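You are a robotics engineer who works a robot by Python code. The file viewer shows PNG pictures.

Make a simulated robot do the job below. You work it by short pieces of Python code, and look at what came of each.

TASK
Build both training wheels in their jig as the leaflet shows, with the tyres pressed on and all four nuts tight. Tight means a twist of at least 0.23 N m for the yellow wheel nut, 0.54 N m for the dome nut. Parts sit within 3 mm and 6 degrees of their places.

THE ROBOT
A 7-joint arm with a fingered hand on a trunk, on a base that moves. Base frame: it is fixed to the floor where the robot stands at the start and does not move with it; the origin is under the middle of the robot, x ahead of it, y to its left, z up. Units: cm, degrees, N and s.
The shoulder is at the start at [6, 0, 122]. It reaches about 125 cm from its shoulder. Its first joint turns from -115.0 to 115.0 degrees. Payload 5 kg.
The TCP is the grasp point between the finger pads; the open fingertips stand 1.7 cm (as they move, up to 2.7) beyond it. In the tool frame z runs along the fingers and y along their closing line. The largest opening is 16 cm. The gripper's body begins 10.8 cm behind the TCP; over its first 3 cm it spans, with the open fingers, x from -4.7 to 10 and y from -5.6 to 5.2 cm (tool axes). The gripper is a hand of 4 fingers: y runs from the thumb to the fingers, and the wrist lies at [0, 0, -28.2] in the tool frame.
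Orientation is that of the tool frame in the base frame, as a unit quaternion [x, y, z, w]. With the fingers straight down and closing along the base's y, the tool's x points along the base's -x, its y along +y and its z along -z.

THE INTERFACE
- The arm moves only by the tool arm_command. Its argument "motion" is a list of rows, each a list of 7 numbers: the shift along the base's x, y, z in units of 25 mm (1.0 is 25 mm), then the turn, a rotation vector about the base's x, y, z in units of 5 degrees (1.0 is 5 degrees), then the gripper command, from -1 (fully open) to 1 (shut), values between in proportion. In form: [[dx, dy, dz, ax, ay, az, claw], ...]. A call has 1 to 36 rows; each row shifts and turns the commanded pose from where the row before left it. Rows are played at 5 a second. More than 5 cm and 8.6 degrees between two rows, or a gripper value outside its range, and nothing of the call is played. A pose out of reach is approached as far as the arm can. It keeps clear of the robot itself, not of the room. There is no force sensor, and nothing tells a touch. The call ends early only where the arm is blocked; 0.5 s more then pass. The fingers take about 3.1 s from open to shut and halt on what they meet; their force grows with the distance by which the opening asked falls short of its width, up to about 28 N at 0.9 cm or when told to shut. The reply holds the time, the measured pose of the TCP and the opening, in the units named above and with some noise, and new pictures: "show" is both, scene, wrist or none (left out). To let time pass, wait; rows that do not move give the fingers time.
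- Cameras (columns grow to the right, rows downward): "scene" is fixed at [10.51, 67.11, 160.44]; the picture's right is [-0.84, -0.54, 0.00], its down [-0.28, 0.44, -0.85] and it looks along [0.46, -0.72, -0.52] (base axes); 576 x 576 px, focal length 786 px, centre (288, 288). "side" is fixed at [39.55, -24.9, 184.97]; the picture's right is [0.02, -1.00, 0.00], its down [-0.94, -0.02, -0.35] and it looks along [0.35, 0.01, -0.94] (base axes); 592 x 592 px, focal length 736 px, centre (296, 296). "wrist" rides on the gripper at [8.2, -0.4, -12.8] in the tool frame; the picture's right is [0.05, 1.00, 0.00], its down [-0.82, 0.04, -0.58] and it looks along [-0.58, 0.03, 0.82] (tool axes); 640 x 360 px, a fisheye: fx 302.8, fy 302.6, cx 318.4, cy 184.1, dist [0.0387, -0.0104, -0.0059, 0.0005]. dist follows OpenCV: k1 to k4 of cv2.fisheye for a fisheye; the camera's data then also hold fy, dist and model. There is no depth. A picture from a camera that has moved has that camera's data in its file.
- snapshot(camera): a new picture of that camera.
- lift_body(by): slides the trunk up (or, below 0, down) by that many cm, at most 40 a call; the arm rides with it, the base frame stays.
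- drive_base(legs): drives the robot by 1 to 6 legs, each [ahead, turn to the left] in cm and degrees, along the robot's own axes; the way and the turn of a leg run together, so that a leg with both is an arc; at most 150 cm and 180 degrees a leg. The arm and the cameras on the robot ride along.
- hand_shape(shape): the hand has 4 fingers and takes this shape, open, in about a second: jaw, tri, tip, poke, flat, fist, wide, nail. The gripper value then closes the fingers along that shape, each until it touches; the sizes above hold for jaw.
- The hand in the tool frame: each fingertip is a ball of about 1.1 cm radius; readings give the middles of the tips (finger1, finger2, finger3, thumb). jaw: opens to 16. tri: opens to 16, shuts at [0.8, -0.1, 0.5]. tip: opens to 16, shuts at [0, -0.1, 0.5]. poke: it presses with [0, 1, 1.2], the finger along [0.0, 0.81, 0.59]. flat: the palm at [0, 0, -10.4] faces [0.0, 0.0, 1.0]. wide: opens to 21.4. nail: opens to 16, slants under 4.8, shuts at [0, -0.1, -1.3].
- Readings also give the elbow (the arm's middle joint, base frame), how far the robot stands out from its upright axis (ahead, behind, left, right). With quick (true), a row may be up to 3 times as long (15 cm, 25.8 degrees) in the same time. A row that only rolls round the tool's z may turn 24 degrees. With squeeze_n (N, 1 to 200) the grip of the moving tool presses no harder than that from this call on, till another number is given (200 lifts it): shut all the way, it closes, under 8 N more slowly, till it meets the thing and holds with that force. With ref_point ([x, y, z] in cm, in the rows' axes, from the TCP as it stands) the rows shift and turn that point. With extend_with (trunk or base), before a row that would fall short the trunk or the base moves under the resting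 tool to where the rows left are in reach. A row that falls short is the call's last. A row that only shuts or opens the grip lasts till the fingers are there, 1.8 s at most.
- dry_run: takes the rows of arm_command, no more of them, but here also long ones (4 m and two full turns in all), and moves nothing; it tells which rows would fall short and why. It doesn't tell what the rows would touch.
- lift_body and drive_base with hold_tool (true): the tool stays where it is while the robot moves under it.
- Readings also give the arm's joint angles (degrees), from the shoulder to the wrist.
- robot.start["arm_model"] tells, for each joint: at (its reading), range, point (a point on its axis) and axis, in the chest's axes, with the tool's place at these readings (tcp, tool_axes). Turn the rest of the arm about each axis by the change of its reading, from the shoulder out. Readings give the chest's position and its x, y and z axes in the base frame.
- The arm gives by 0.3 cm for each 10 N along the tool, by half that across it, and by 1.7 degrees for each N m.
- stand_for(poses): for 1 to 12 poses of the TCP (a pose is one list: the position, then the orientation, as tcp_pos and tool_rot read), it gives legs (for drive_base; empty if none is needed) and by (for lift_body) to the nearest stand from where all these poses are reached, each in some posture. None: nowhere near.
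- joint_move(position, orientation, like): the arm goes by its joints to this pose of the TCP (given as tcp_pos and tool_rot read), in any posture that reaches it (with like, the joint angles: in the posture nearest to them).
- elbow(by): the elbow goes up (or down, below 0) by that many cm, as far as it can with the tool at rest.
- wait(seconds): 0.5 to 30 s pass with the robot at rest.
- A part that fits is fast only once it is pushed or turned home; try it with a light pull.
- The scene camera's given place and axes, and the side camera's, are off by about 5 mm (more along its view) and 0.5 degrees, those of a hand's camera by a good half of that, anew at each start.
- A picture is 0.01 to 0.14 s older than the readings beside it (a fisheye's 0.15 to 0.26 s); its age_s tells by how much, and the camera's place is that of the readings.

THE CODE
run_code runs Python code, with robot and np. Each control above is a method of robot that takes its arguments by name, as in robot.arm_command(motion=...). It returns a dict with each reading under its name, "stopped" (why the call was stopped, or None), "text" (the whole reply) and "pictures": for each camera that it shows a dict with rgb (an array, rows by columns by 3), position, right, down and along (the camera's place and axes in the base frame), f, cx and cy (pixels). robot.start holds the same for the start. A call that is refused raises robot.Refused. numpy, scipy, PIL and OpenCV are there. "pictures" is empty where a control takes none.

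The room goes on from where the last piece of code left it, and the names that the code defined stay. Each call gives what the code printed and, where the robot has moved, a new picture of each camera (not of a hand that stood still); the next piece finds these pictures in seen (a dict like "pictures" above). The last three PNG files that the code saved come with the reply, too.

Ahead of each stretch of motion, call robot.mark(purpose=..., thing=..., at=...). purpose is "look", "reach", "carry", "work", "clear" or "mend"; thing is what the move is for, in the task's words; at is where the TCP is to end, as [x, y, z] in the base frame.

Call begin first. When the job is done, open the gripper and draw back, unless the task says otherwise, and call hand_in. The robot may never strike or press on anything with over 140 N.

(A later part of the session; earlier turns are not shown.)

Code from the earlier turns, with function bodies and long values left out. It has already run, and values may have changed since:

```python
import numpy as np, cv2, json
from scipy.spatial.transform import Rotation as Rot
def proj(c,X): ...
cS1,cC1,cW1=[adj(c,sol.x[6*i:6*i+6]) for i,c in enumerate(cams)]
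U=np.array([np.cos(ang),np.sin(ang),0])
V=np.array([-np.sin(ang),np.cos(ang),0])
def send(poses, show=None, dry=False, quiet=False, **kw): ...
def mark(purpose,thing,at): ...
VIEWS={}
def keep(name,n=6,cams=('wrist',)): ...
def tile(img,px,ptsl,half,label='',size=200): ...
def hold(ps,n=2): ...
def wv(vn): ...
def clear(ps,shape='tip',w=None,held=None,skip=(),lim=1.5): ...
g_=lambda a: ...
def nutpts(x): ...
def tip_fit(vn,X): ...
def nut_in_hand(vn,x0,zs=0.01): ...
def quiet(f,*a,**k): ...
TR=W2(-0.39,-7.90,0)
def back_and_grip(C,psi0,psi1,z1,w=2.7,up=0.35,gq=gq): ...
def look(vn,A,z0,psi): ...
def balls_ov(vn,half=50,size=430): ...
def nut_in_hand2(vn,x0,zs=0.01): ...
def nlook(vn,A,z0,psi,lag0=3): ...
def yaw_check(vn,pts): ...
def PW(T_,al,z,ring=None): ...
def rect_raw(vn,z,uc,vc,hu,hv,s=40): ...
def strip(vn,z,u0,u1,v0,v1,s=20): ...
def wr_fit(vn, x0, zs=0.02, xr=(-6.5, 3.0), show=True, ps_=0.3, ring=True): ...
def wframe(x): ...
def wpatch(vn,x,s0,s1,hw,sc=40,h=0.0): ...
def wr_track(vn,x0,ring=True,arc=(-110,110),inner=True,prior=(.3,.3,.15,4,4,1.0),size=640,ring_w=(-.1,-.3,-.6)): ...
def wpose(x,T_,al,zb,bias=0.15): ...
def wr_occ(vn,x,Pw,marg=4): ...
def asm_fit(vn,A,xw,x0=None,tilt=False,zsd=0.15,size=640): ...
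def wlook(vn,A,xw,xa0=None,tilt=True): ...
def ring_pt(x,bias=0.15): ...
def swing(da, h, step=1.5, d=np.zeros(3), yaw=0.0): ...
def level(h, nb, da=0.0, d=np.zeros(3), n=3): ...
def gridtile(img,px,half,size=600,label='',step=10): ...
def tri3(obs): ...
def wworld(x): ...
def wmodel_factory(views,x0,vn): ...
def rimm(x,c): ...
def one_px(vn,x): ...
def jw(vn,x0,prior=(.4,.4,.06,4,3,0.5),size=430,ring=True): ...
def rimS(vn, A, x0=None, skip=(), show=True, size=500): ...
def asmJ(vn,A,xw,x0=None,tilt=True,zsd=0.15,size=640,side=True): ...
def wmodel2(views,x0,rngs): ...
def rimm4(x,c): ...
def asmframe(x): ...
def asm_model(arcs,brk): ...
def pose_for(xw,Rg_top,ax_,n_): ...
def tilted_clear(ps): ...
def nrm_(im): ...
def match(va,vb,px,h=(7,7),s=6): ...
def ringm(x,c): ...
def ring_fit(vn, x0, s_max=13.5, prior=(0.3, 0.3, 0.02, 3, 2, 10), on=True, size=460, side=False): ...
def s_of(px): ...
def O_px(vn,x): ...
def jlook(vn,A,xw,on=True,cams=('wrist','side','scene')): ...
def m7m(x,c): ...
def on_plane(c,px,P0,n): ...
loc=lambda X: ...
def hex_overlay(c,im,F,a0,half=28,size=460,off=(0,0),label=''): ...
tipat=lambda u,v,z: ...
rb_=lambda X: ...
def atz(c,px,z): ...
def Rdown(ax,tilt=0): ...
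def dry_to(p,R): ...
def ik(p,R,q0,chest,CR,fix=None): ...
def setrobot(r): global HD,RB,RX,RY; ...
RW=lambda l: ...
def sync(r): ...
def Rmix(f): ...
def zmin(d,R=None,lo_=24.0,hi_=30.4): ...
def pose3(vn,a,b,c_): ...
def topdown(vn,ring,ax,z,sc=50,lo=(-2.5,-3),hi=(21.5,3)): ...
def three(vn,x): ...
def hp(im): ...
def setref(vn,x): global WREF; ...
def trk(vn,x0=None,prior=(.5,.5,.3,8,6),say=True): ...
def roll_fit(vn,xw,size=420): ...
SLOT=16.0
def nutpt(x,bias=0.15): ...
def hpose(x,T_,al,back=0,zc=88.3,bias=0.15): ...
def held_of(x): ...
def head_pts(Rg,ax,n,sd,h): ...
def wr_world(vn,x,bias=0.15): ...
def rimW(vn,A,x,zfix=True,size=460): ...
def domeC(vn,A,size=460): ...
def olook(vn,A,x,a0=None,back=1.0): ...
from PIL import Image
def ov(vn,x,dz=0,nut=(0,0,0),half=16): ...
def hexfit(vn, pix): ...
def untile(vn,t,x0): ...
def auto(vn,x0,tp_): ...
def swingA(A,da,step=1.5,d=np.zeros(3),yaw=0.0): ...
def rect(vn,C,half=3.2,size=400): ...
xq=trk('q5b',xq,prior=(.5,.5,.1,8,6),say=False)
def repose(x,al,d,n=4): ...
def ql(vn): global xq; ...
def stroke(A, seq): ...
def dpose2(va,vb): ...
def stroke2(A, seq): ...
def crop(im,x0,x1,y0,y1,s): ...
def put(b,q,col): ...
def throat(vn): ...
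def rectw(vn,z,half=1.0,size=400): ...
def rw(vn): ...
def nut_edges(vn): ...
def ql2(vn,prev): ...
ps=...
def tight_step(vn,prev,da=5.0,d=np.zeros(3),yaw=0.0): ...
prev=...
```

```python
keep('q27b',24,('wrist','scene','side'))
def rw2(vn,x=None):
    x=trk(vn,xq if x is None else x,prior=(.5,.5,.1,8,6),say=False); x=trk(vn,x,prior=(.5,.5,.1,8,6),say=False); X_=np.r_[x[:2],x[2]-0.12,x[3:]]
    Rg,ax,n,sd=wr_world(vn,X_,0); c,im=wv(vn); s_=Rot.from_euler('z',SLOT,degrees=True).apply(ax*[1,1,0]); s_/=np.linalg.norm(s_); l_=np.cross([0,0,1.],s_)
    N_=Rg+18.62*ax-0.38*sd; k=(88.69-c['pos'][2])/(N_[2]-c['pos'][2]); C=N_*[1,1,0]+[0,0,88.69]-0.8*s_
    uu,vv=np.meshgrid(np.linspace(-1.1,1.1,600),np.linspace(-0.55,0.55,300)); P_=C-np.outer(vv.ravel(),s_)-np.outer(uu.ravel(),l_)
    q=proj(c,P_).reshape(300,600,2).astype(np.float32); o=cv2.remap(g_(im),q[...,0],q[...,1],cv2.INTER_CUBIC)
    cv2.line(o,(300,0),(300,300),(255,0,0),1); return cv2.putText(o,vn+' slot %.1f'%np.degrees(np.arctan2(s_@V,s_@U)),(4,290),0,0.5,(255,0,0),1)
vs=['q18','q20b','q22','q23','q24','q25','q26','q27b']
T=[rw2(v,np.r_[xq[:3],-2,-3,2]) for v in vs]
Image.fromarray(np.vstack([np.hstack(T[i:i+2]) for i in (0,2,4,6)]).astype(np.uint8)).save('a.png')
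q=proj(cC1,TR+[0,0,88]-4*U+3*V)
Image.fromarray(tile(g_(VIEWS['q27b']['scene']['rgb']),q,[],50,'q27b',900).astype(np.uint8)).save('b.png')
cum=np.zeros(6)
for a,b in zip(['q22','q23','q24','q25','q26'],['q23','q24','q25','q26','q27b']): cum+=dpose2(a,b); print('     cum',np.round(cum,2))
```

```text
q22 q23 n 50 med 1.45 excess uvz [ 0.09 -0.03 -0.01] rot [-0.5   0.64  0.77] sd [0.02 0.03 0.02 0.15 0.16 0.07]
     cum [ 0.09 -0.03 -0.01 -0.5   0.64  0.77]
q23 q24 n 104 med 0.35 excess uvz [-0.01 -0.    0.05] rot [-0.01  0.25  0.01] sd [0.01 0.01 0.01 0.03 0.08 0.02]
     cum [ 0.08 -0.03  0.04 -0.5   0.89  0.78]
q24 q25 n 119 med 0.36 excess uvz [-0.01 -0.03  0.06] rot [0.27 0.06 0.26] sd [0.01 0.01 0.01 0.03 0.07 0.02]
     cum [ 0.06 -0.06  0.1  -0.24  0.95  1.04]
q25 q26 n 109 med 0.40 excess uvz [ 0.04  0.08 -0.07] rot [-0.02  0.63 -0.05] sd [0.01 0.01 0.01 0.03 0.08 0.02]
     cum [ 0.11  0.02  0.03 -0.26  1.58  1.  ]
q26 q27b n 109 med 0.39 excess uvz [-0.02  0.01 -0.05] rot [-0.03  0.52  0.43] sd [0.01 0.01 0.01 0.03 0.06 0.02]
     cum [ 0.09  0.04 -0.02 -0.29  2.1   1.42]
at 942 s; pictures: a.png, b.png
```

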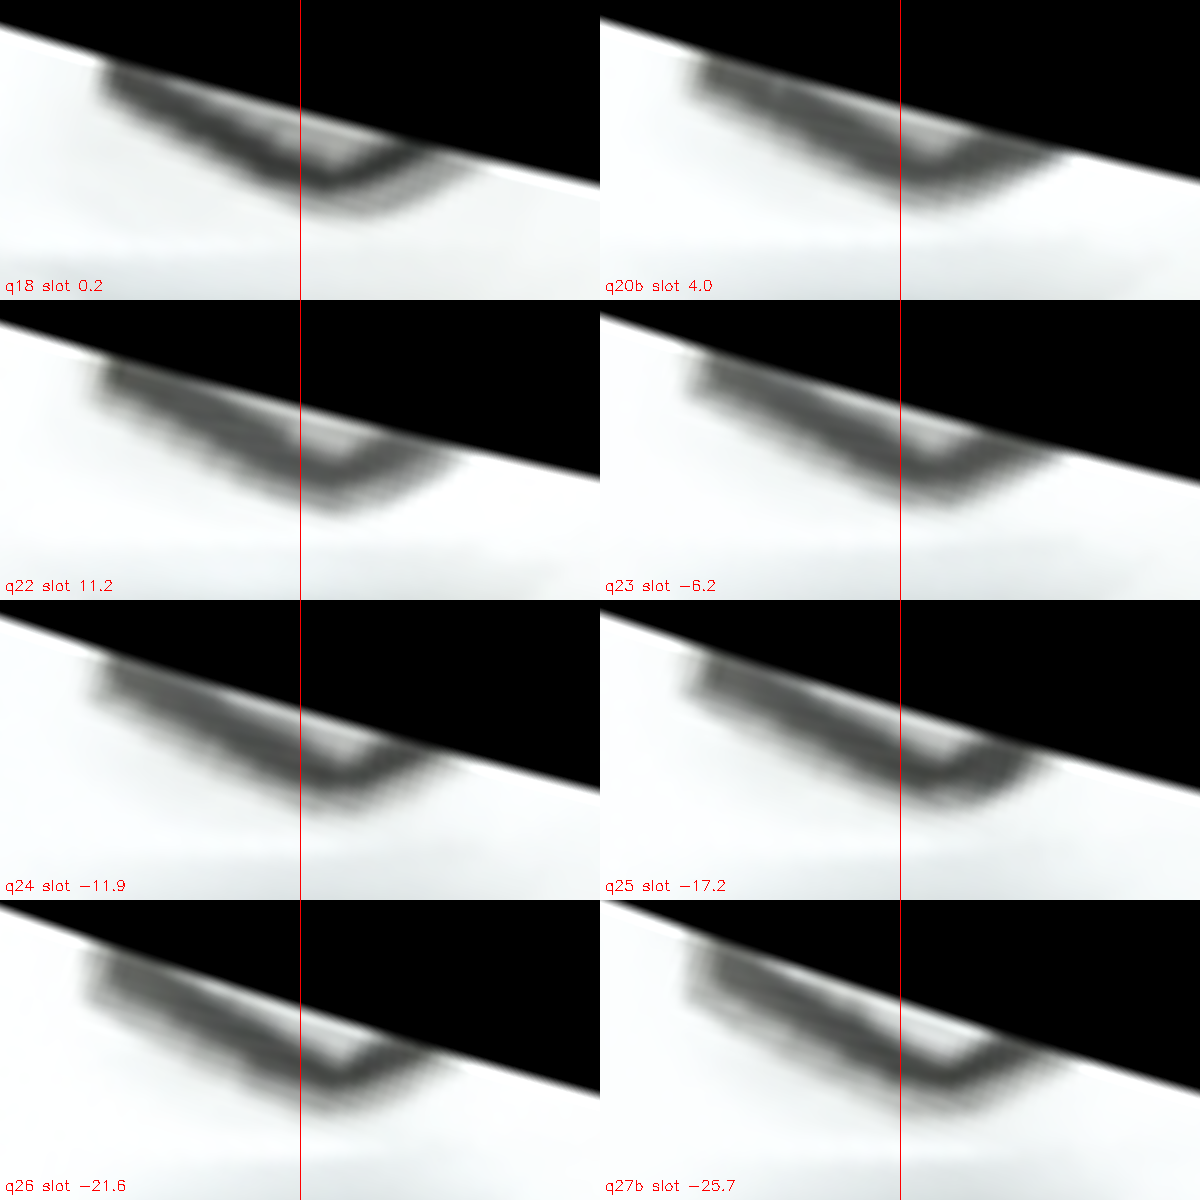

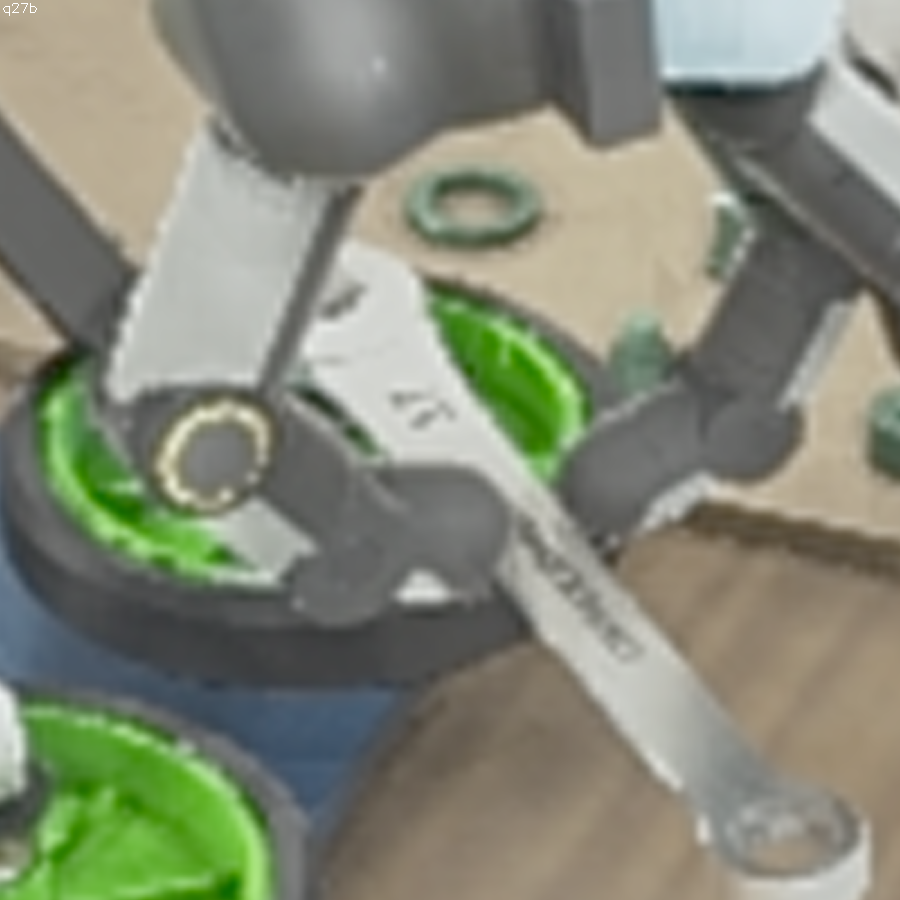

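```python
r=tight_step('q28','q27b',da=4.0,d=0.3*U-0.05*V)
dpose2('q27b','q28')
r=tight_step('q29','q28',da=4.0,d=0.15*U-0.03*V) if (abs(xq[3])<5.5 and r['width']>0.3) else r
dpose2('q28','q29')
T=[rw2(v) for v in ('q26','q27b','q28','q29')]
Image.fromarray(np.vstack([np.hstack(T[i:i+2]) for i in (0,2)]).astype(np.uint8)).save('a.png')
```

```text
q28 wrench [-9.67, -0.22, -0.32, -3.52, -3.99, 1.8] n 5 cc [0.76, 0.74, 0.89, 0.98, 0.98] res 0.41
  alpha 133.7 hand 129.4 rim [-0.31 -7.95] slot [-0.22 -7.62 88.85] rim ahead 0.09 left -0.32 twist 0.23 0.26 arm err [-0.35  0.28  0.08] [-0.2   0.24 -0.05] w 0.46
  roll 1.3 [[0.03, 1.45, -1.13], [-0.03, -1.81, -1.31]]
  nut angle -23.7 13
q27b q28 n 83 med 0.34 excess uvz [-0.15  0.17  0.05] rot [-0.02  0.07 -0.62] sd [0.01 0.01 0.01 0.04 0.06 0.02]
q29 wrench [-9.68, -0.16, -0.31, -3.82, -3.84, 1.8] n 5 cc [0.82, 0.69, 0.89, 0.98, 0.99] res 0.18
  alpha 130.3 hand 125.4 rim [-0.35 -7.76] slot [-0.22 -7.46 88.98] rim ahead 0.06 left -0.32 twist 0.61 0.71 arm err [-0.59  0.34 -0.06] [-0.26  0.17  0.14] w 0.47
  roll 1.5 [[0.03, 1.45, -1.13], [-0.03, -1.81, -1.31]]
  nut angle -23.7 14
q28 q29 n 97 med 0.47 excess uvz [-0.03  0.03  0.05] rot [0.08 0.12 0.29] sd [0.01 0.01 0.01 0.03 0.07 0.03]
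at 945 s; pictures: scene, wrist, side, b.png, a.png
```

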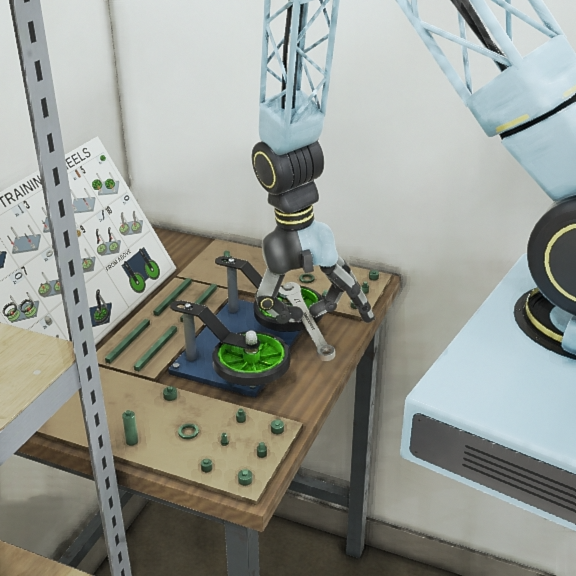

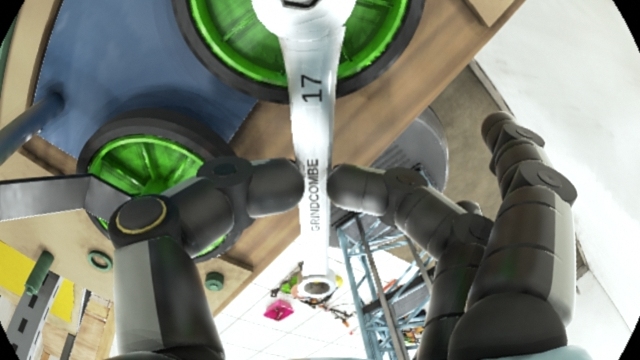

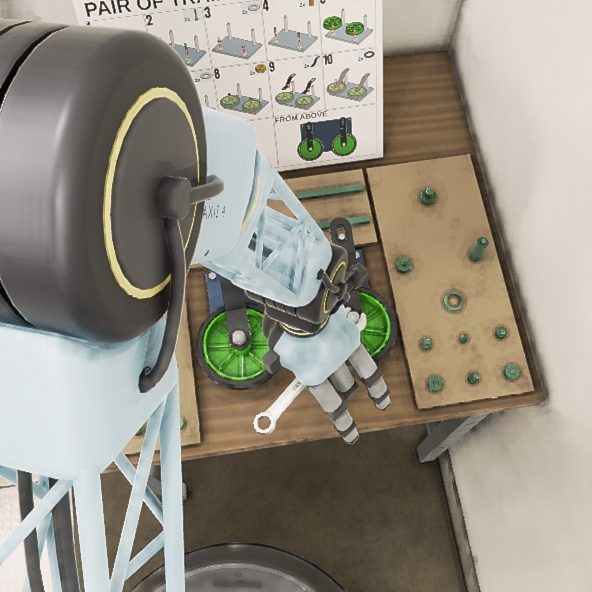

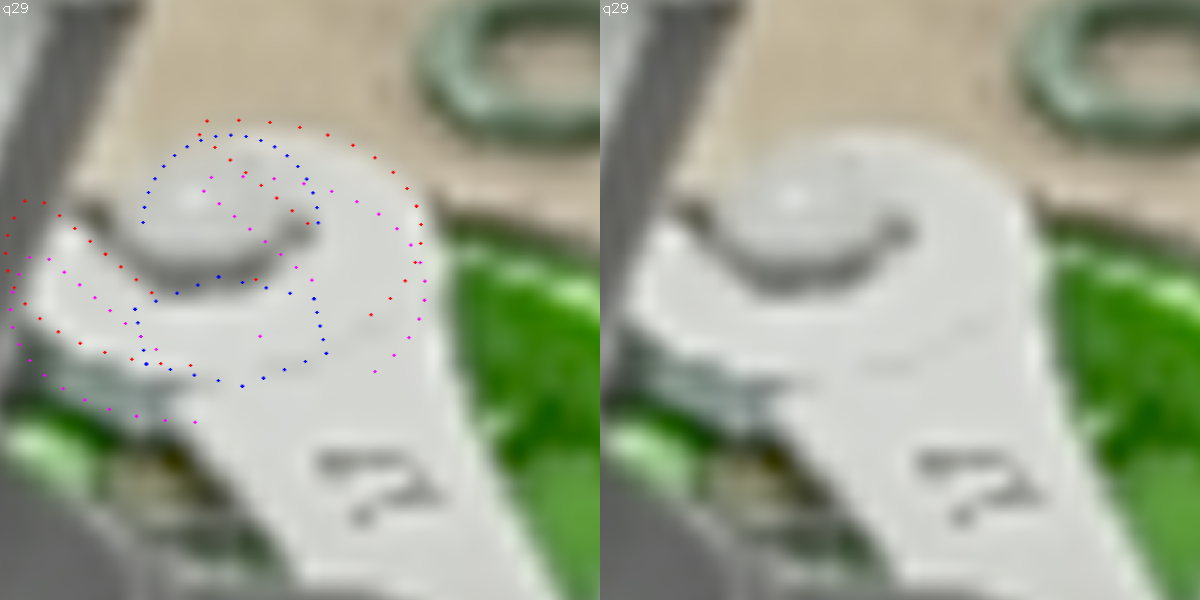

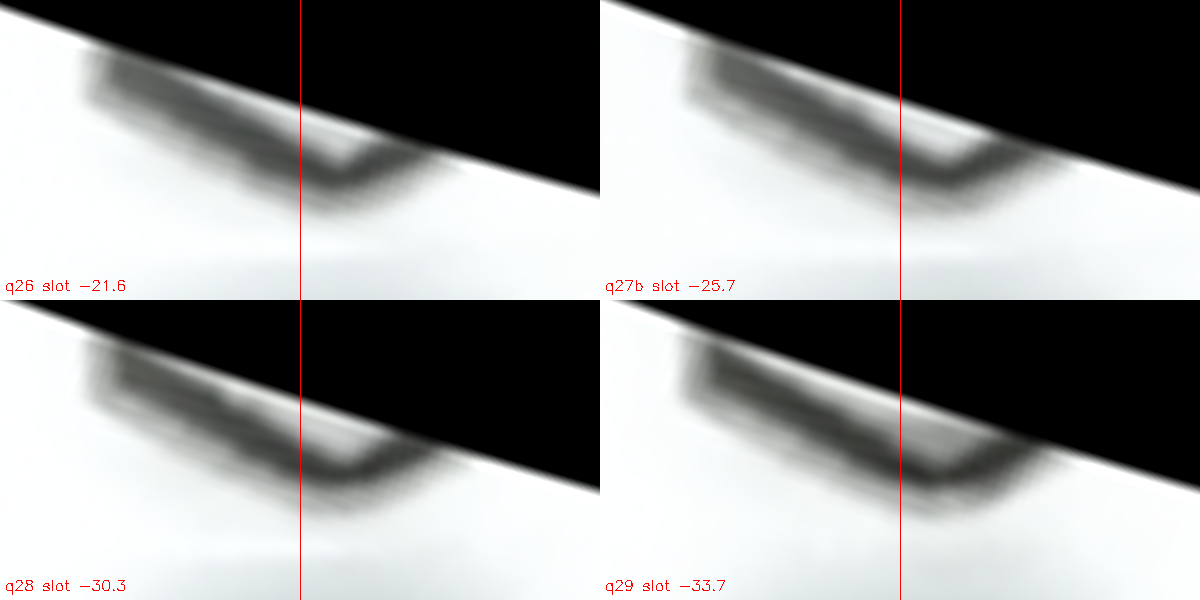

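```python
ps=stroke2(TR,[(0,-5,0,0)]); print(clear(ps,'nail',0.5,None,(),lim=2.5))
r=tight_step('q30','q29',da=5.0,d=0.0*U-0.06*V)
dpose2('q29','q30')
T=[rw2(v) for v in ('q27b','q28','q29','q30')]
Image.fromarray(np.vstack([np.hstack(T[i:i+2]) for i in (0,2)]).astype(np.uint8)).save('a.png')
```

```text
[]
q30 wrench [-9.72, 0.09, -0.27, -6.76, -4.6, 1.8] n 5 cc [0.84, 0.68, 0.89, 0.97, 0.98] res 0.21
  alpha 128.5 hand 120.4 rim [-0.28 -7.86] slot [-0.1  -7.53 88.96] rim ahead 0.05 left -0.38 twist 0.76 0.71 arm err [-0.45  0.5   0.02] [-0.33  0.4   0.05] w 0.65
  roll 0.9 [[-0.02, 1.73, -1.01], [0.1, -1.7, -1.28]]
  nut angle -18.5 10
q29 q30 n 75 med 0.55 excess uvz [-0.1   0.04 -0.04] rot [-0.13  0.18  0.  ] sd [0.01 0.01 0.01 0.05 0.07 0.03]
at 947 s; pictures: scene, wrist, side, b.png, a.png
```

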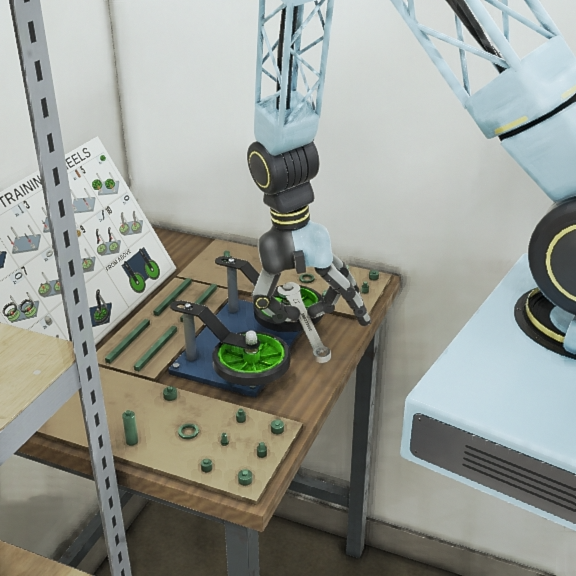

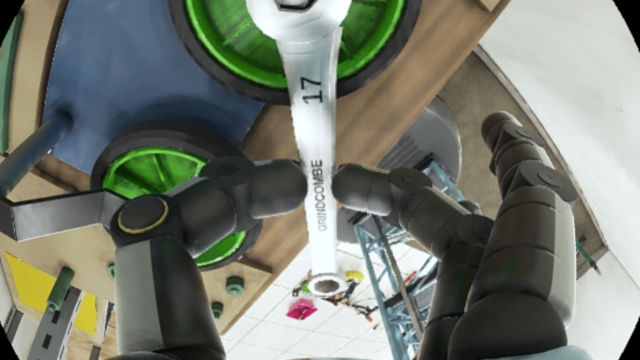

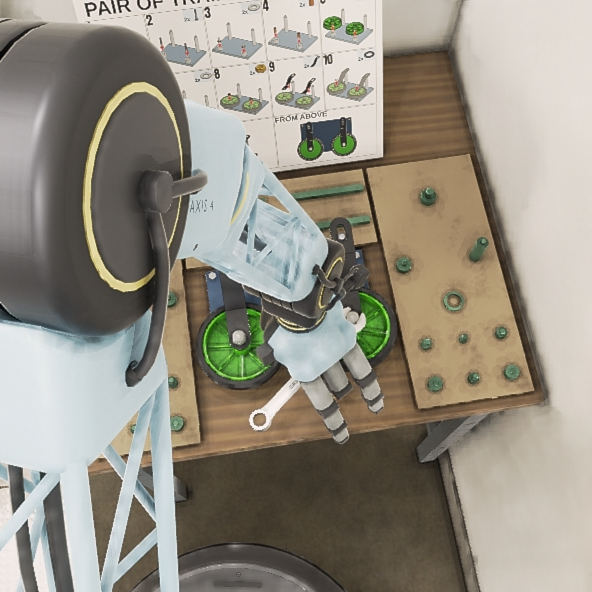

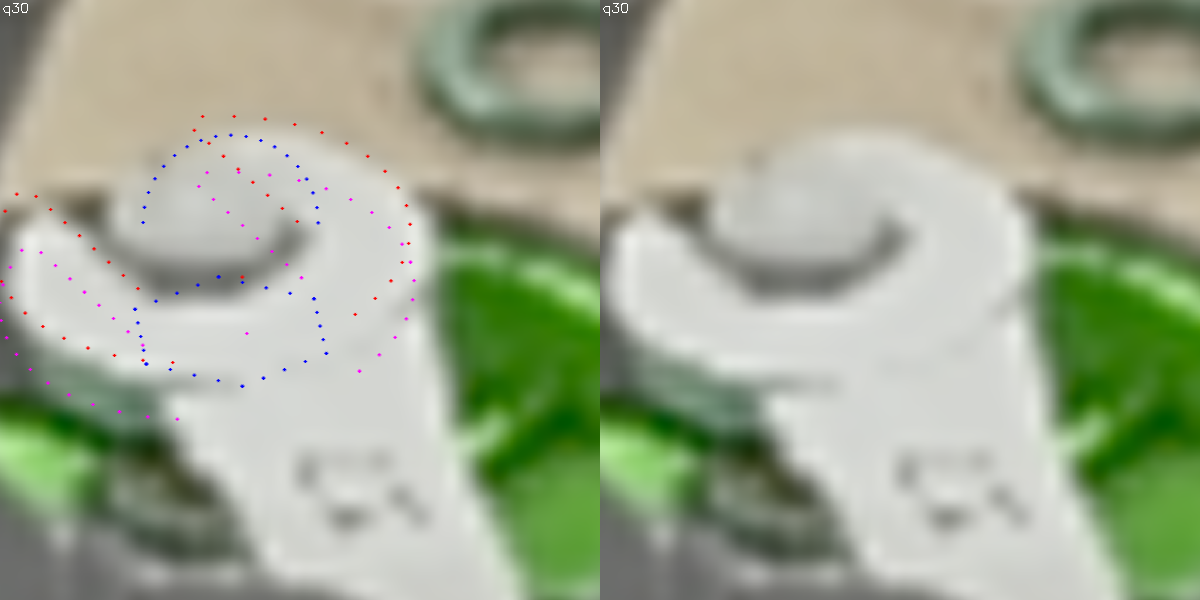

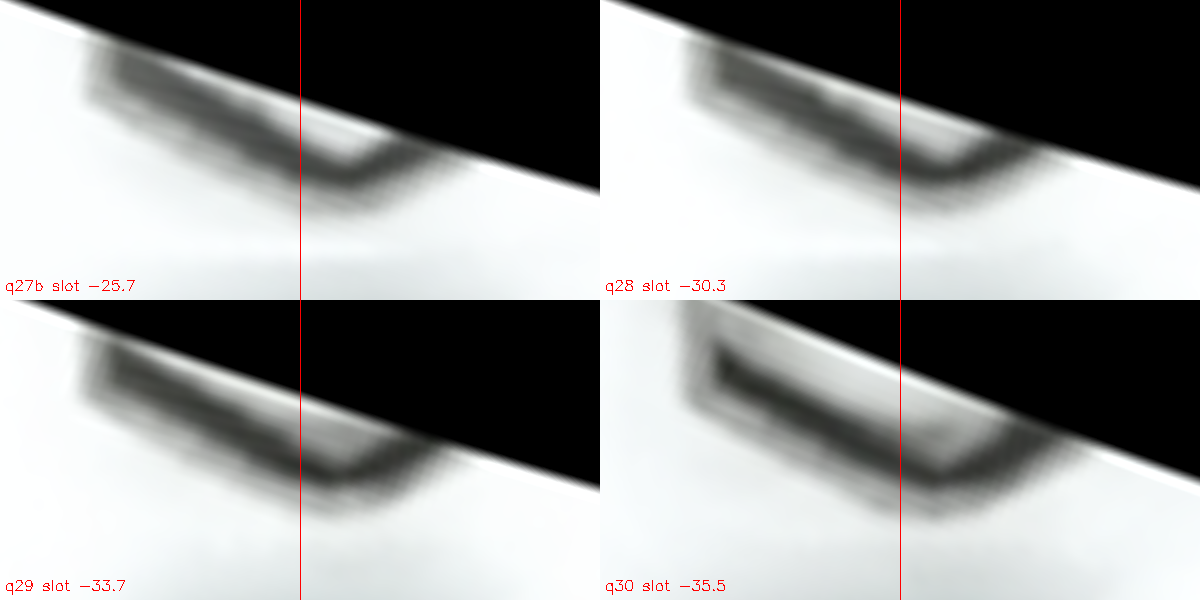

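```python
ps=stroke2(TR,[(0,4.5*f,0.25*f,0) for f in (0.2,0.4,0.6,0.8,1)])
ps=[(p+(-0.45*U+0.14*V)*(i+1)/5,R,g) for i,(p,R,g) in enumerate(ps)]
mark('clear','right dome nut',ps[-1][0]+[0,0,2.5])
r=send(hold(ps,3),show='wrist')
ql2('q31','q30'); dpose2('q30','q31')
T=[rw2(v) for v in ('q30','q31')]
Image.fromarray(np.hstack(T).astype(np.uint8)).save('a.png')
```

```text
t 948.4 stop None bench [-6.4  -1.14 88.36] err [-0.18 -0.02 -0.1 ] rerr [0.16 0.42 0.14] w 0.64 q [-1.0, 36.7, -15.8, 129.9, 11.6, 18.4, 111.4] elbow [-15.57  13.01 159.28]
q31 wrench [-9.73, 0.05, -0.22, -6.33, -3.26, 1.8] n 5 cc [0.78, 0.76, 0.91, 0.98, 0.98] res 0.18
  alpha 131.7 hand 124.9 rim [-0.3 -7.9] slot [-0.22 -7.54 88.84] rim ahead 0.12 left -0.35 twist 0.14 0.23 arm err [-0.12  0.13  0.12] [0.13 0.05 0.17] w 0.64
  roll 1.8 [[-0.06, 1.54, -1.03], [0.1, -1.7, -1.28]]
  nut angle -11.0 11
q30 q31 n 78 med 0.87 excess uvz [ 0.51 -0.12 -0.08] rot [-0.09  0.15 -0.29] sd [0.02 0.01 0.02 0.05 0.07 0.05]
at 948 s; pictures: scene, wrist, side, b.png, a.png
```

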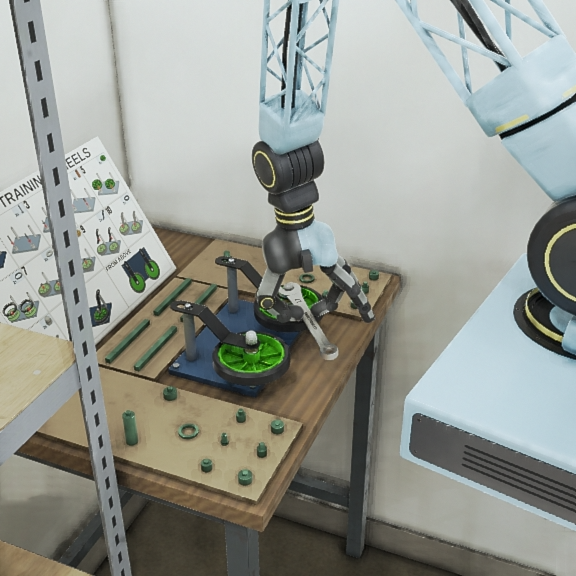

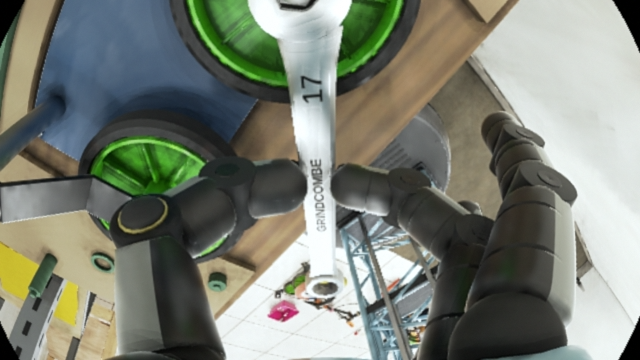

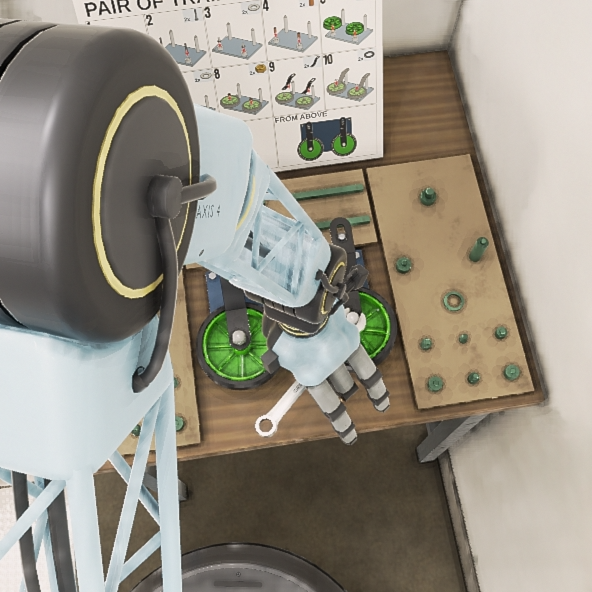

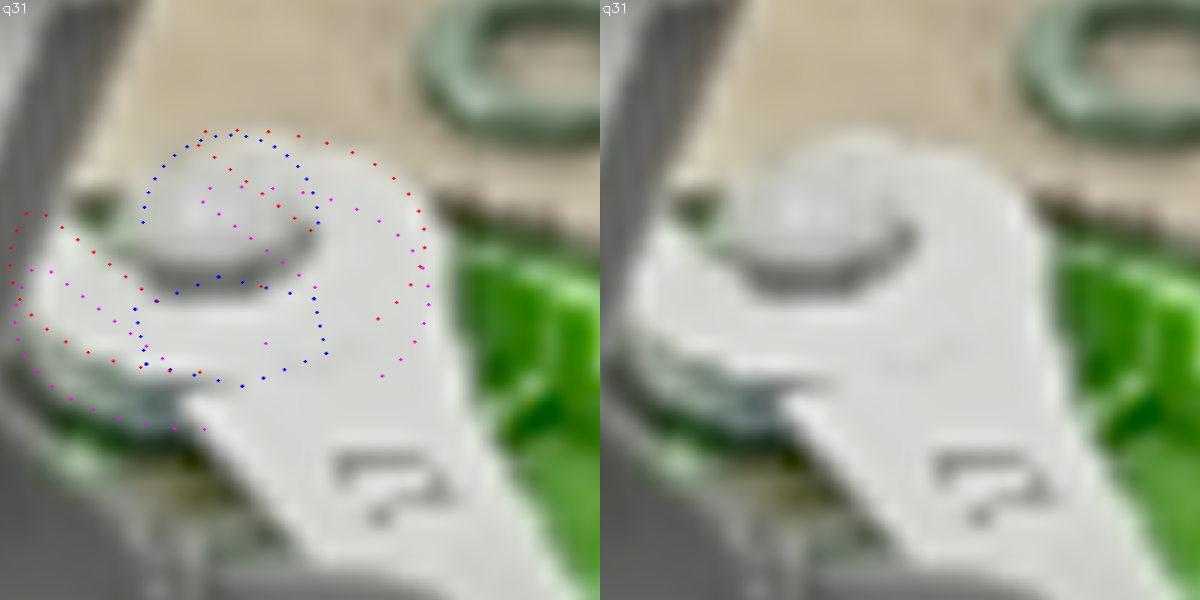

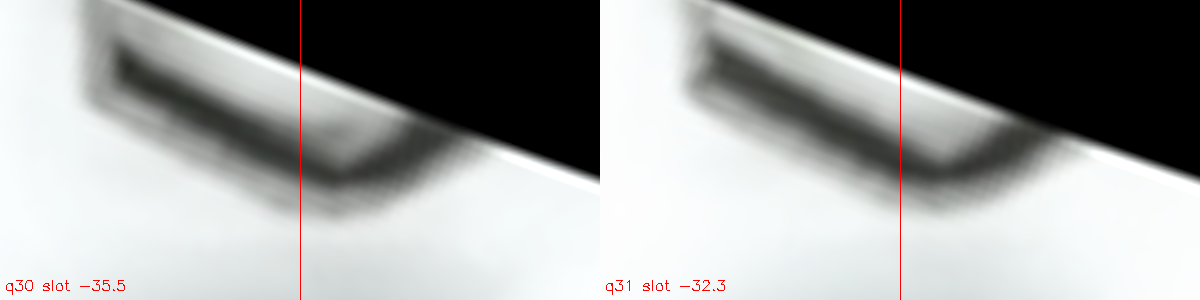

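```python
ps=stroke2(TR,[(0,3.0*f,0.35*f,0) for f in (0.2,0.4,0.6,0.8,1)])
ps=[(p+(-0.18*U-0.3*V)*(i+1)/5,R,g) for i,(p,R,g) in enumerate(ps)]
r=send(hold(ps,3),show='wrist')
ql2('q32','q31'); dpose2('q31','q32')
T=[rw2(v) for v in ('q31','q32')]
Image.fromarray(np.hstack(T).astype(np.uint8)).save('a.png')
```

```text
t 950.1 stop None bench [-6.87 -1.56 88.77] err [-0.16  0.18 -0.04] rerr [ 0.35 -0.02  0.72] w 0.56 q [0.6, 35.8, -15.0, 130.7, 10.2, 17.7, 108.3] elbow [-15.92  12.57 159.9 ]
q32 wrench [-9.75, -0.05, -0.17, -6.12, -0.38, 1.8] n 5 cc [0.84, 0.77, 0.9, 0.98, 0.99] res 0.33
  alpha 134.8 hand 127.9 rim [-0.32 -7.85] slot [-0.3  -7.55 88.79] rim ahead 0.12 left -0.28 twist 0.72 0.68 arm err [-0.24 -0.03  0.04] [-0.06 -0.08  0.08] w 0.56
  roll 1.9 [[-0.01, 1.53, -0.99], [0.03, -1.79, -1.31]]
  nut angle 2.3 10
q31 q32 n 92 med 0.83 excess uvz [ 0.07  0.14 -0.08] rot [ 0.45 -0.43  0.58] sd [0.01 0.01 0.01 0.05 0.06 0.03]
at 950 s; pictures: scene, wrist, side, b.png, a.png
```

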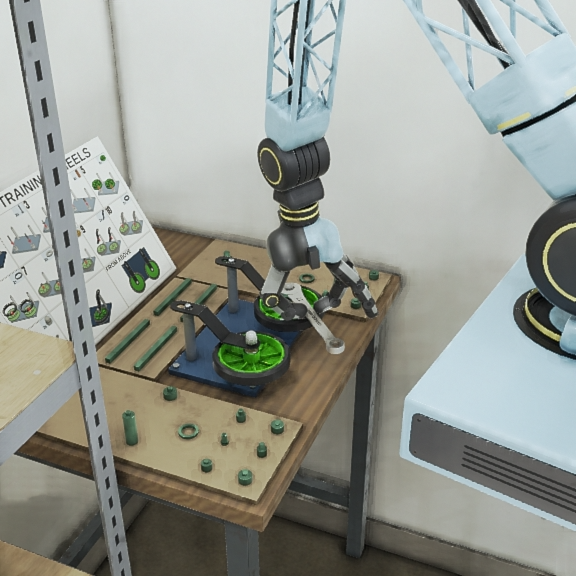

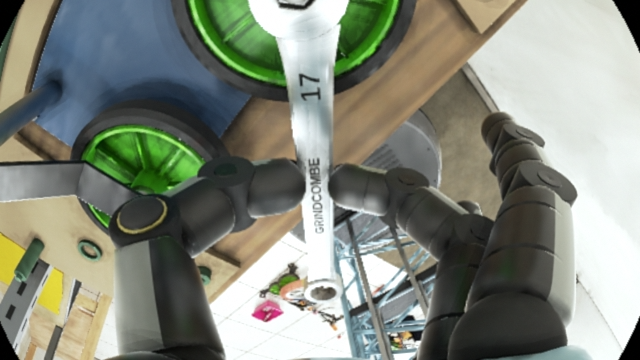

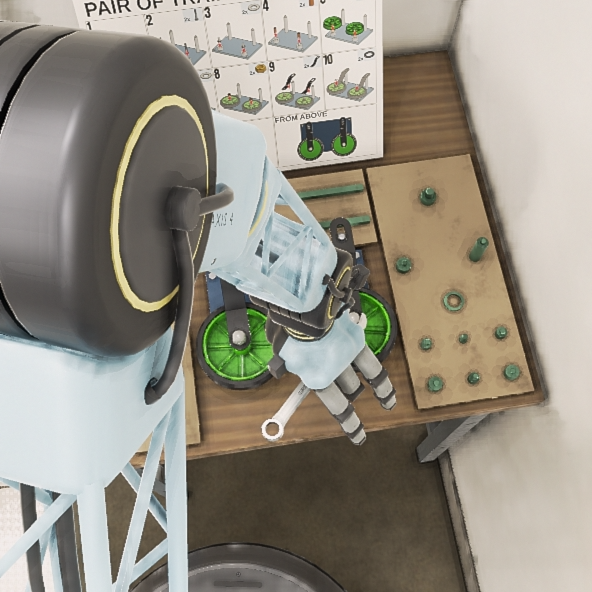

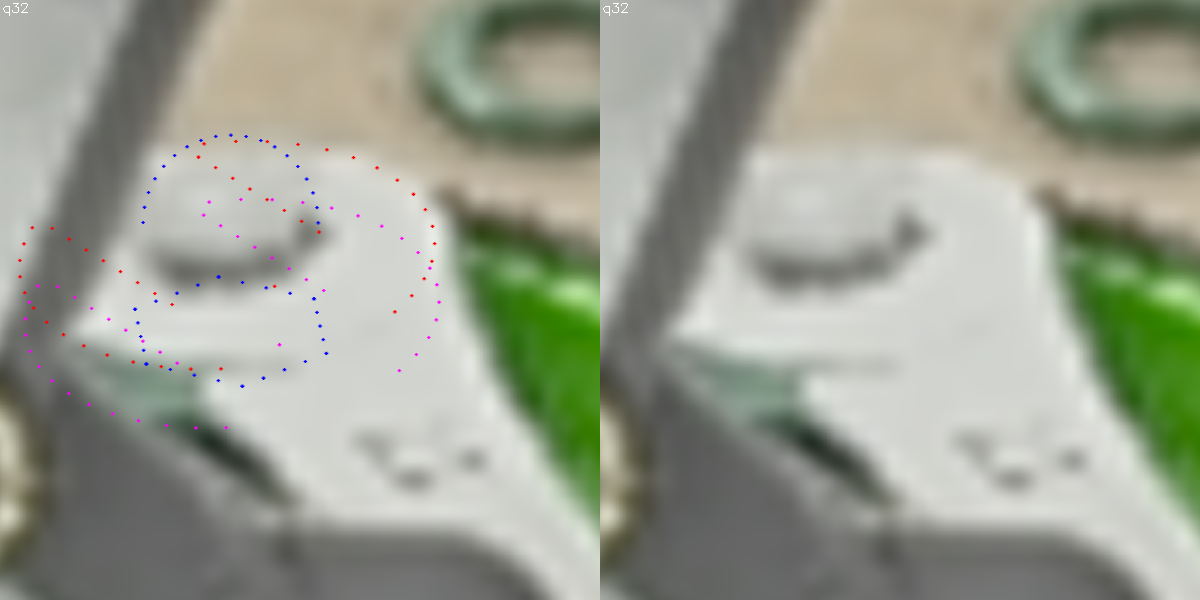

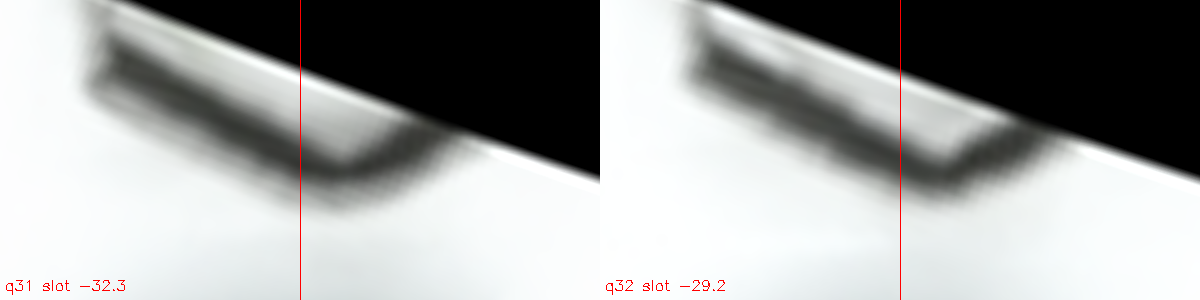

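```python
ps=stroke2(TR,[(0,-0.8*f,0.3*f,1.0*f) for f in (0.33,0.67,1)])
ps=[(p+(0.05*U+0.06*V)*(i+1)/3,R,g) for i,(p,R,g) in enumerate(ps)]
r=send(hold(ps,3),show='wrist')
ql2('q33','q32'); dpose2('q32','q33')
T=[rw2(v) for v in ('q32','q33')]
Image.fromarray(np.hstack(T).astype(np.uint8)).save('a.png')
```

```text
t 951.4 stop None bench [-6.72 -1.44 89.16] err [-0.15  0.15  0.05] rerr [-0.05  0.23  0.64] w 0.52 q [2.4, 35.1, -13.0, 130.7, 7.8, 17.7, 111.2] elbow [-16.78  11.64 160.25]
q33 wrench [-9.74, -0.09, -0.16, -5.69, 2.11, 1.8] n 5 cc [0.88, 0.69, 0.95, 0.95, 0.99] res 0.32
  alpha 133.2 hand 127.1 rim [-0.33 -7.87] slot [-0.29 -7.57 88.79] rim ahead 0.12 left -0.28 twist 0.64 0.76 arm err [-0.21 -0.01 -0.05] [ 0.1  -0.06  0.06] w 0.52
  roll 2.9 [[0.04, 1.52, -1.06], [-0.06, -1.72, -1.18]]
  nut angle -3.9 11
q32 q33 n 87 med 0.39 excess uvz [0.08 0.02 0.08] rot [-0.33  0.54  0.06] sd [0.01 0.01 0.01 0.03 0.06 0.02]
at 951 s; pictures: scene, wrist, side, b.png, a.png
```

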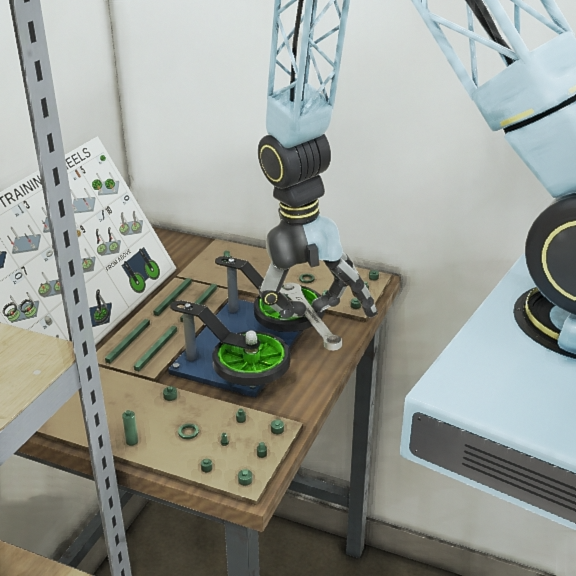

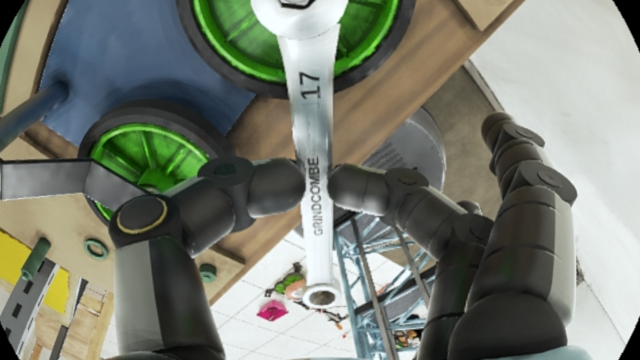

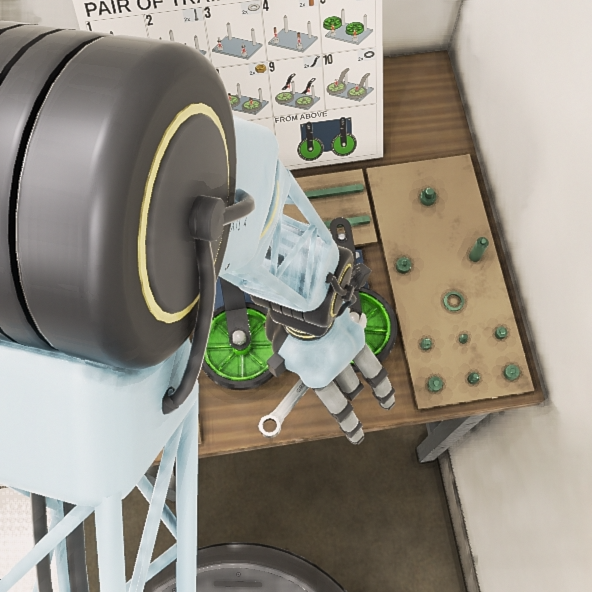

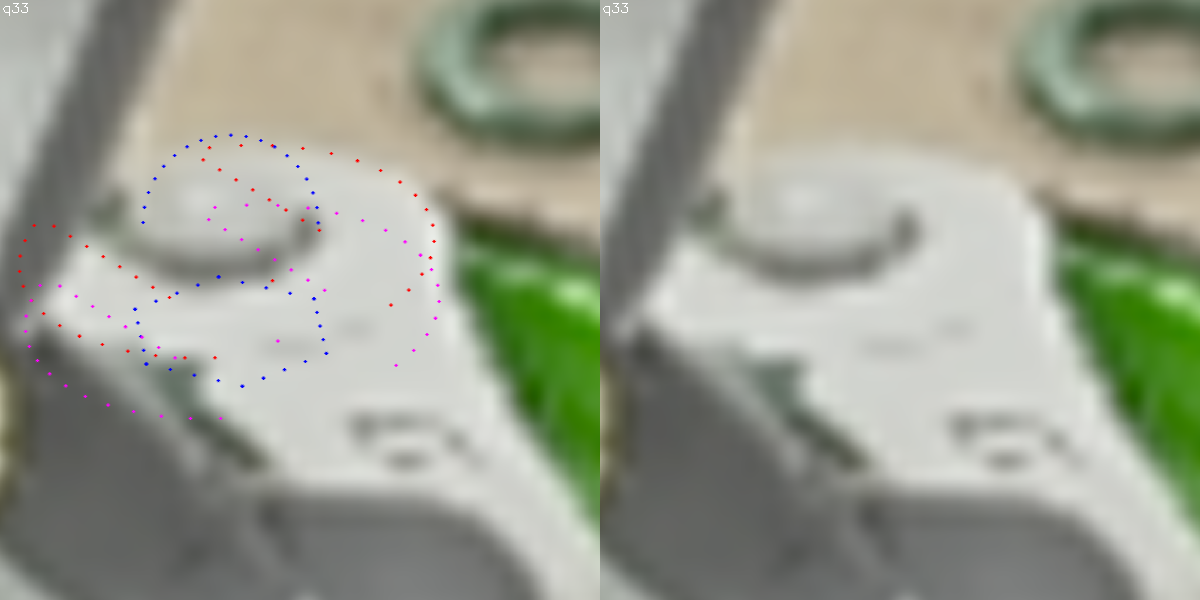

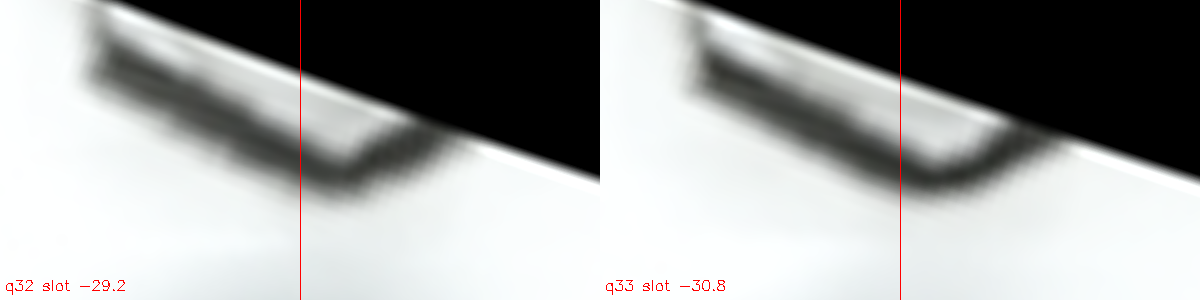

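```python
prev='q33'; y0=xq[3]
for vn in ('q34','q35'):
    ps=stroke2(TR,[(0,4.0*f,0,0) for f in (0.25,0.5,0.75,1)])
    r=send(hold(ps,3),show='wrist',quiet=True); ql2(vn,prev); dpose2(prev,vn); prev=vn
    if xq[4]<0.9 or xq[3]>y0+1.0 or xq[2]>-0.08 or r['width']<0.25: break
vs=[v for v in ('q32','q33','q34','q35') if v in VIEWS]; T=[rw2(v) for v in vs]; T+=[T[0]*0]*(4-len(T))
Image.fromarray(np.vstack([np.hstack(T[i:i+2]) for i in (0,2)]).astype(np.uint8)).save('a.png')
```

```text
q34 wrench [-9.76, -0.12, -0.13, -5.03, 2.26, 1.8] n 5 cc [0.88, 0.71, 0.94, 0.97, 0.99] res 0.25
  alpha 136.3 hand 131.1 rim [-0.35 -7.91] slot [-0.36 -7.68 88.65] rim ahead 0.12 left -0.19 twist 0.39 0.44 arm err [-0.16 -0.02  0.05] [-0.1  -0.08  0.1 ] w 0.45
  roll 3.2 [[-0.05, 1.34, -1.11], [-0.06, -1.72, -1.18]]
  nut angle -6.7 12
q33 q34 n 116 med 0.39 excess uvz [-0.04 -0.01 -0.12] rot [ 0.23 -0.61 -0.32] sd [0.01 0.01 0.01 0.04 0.06 0.02]
q35 wrench [-9.76, -0.14, -0.15, -4.08, 2.03, 1.8] n 5 cc [0.79, 0.75, 0.91, 0.97, 0.99] res 0.42
  alpha 139.0 hand 135.1 rim [-0.29 -7.82] slot [-0.38 -7.66 88.82] rim ahead 0.15 left -0.11 twist 0.01 0.06 arm err [-0.2  -0.2  -0.08] [ 0.16 -0.17 -0.01] w 0.45
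  roll 2.5 [[-0.05, 1.34, -1.11], [-0.06, -1.72, -1.18]]
  nut angle -24.7 12
q34 q35 n 106 med 0.37 excess uvz [-0.01  0.02 -0.03] rot [-0.    0.05 -0.38] sd [0.01 0.01 0.01 0.03 0.06 0.02]
at 954 s; pictures: scene, wrist, side, b.png, a.png
```

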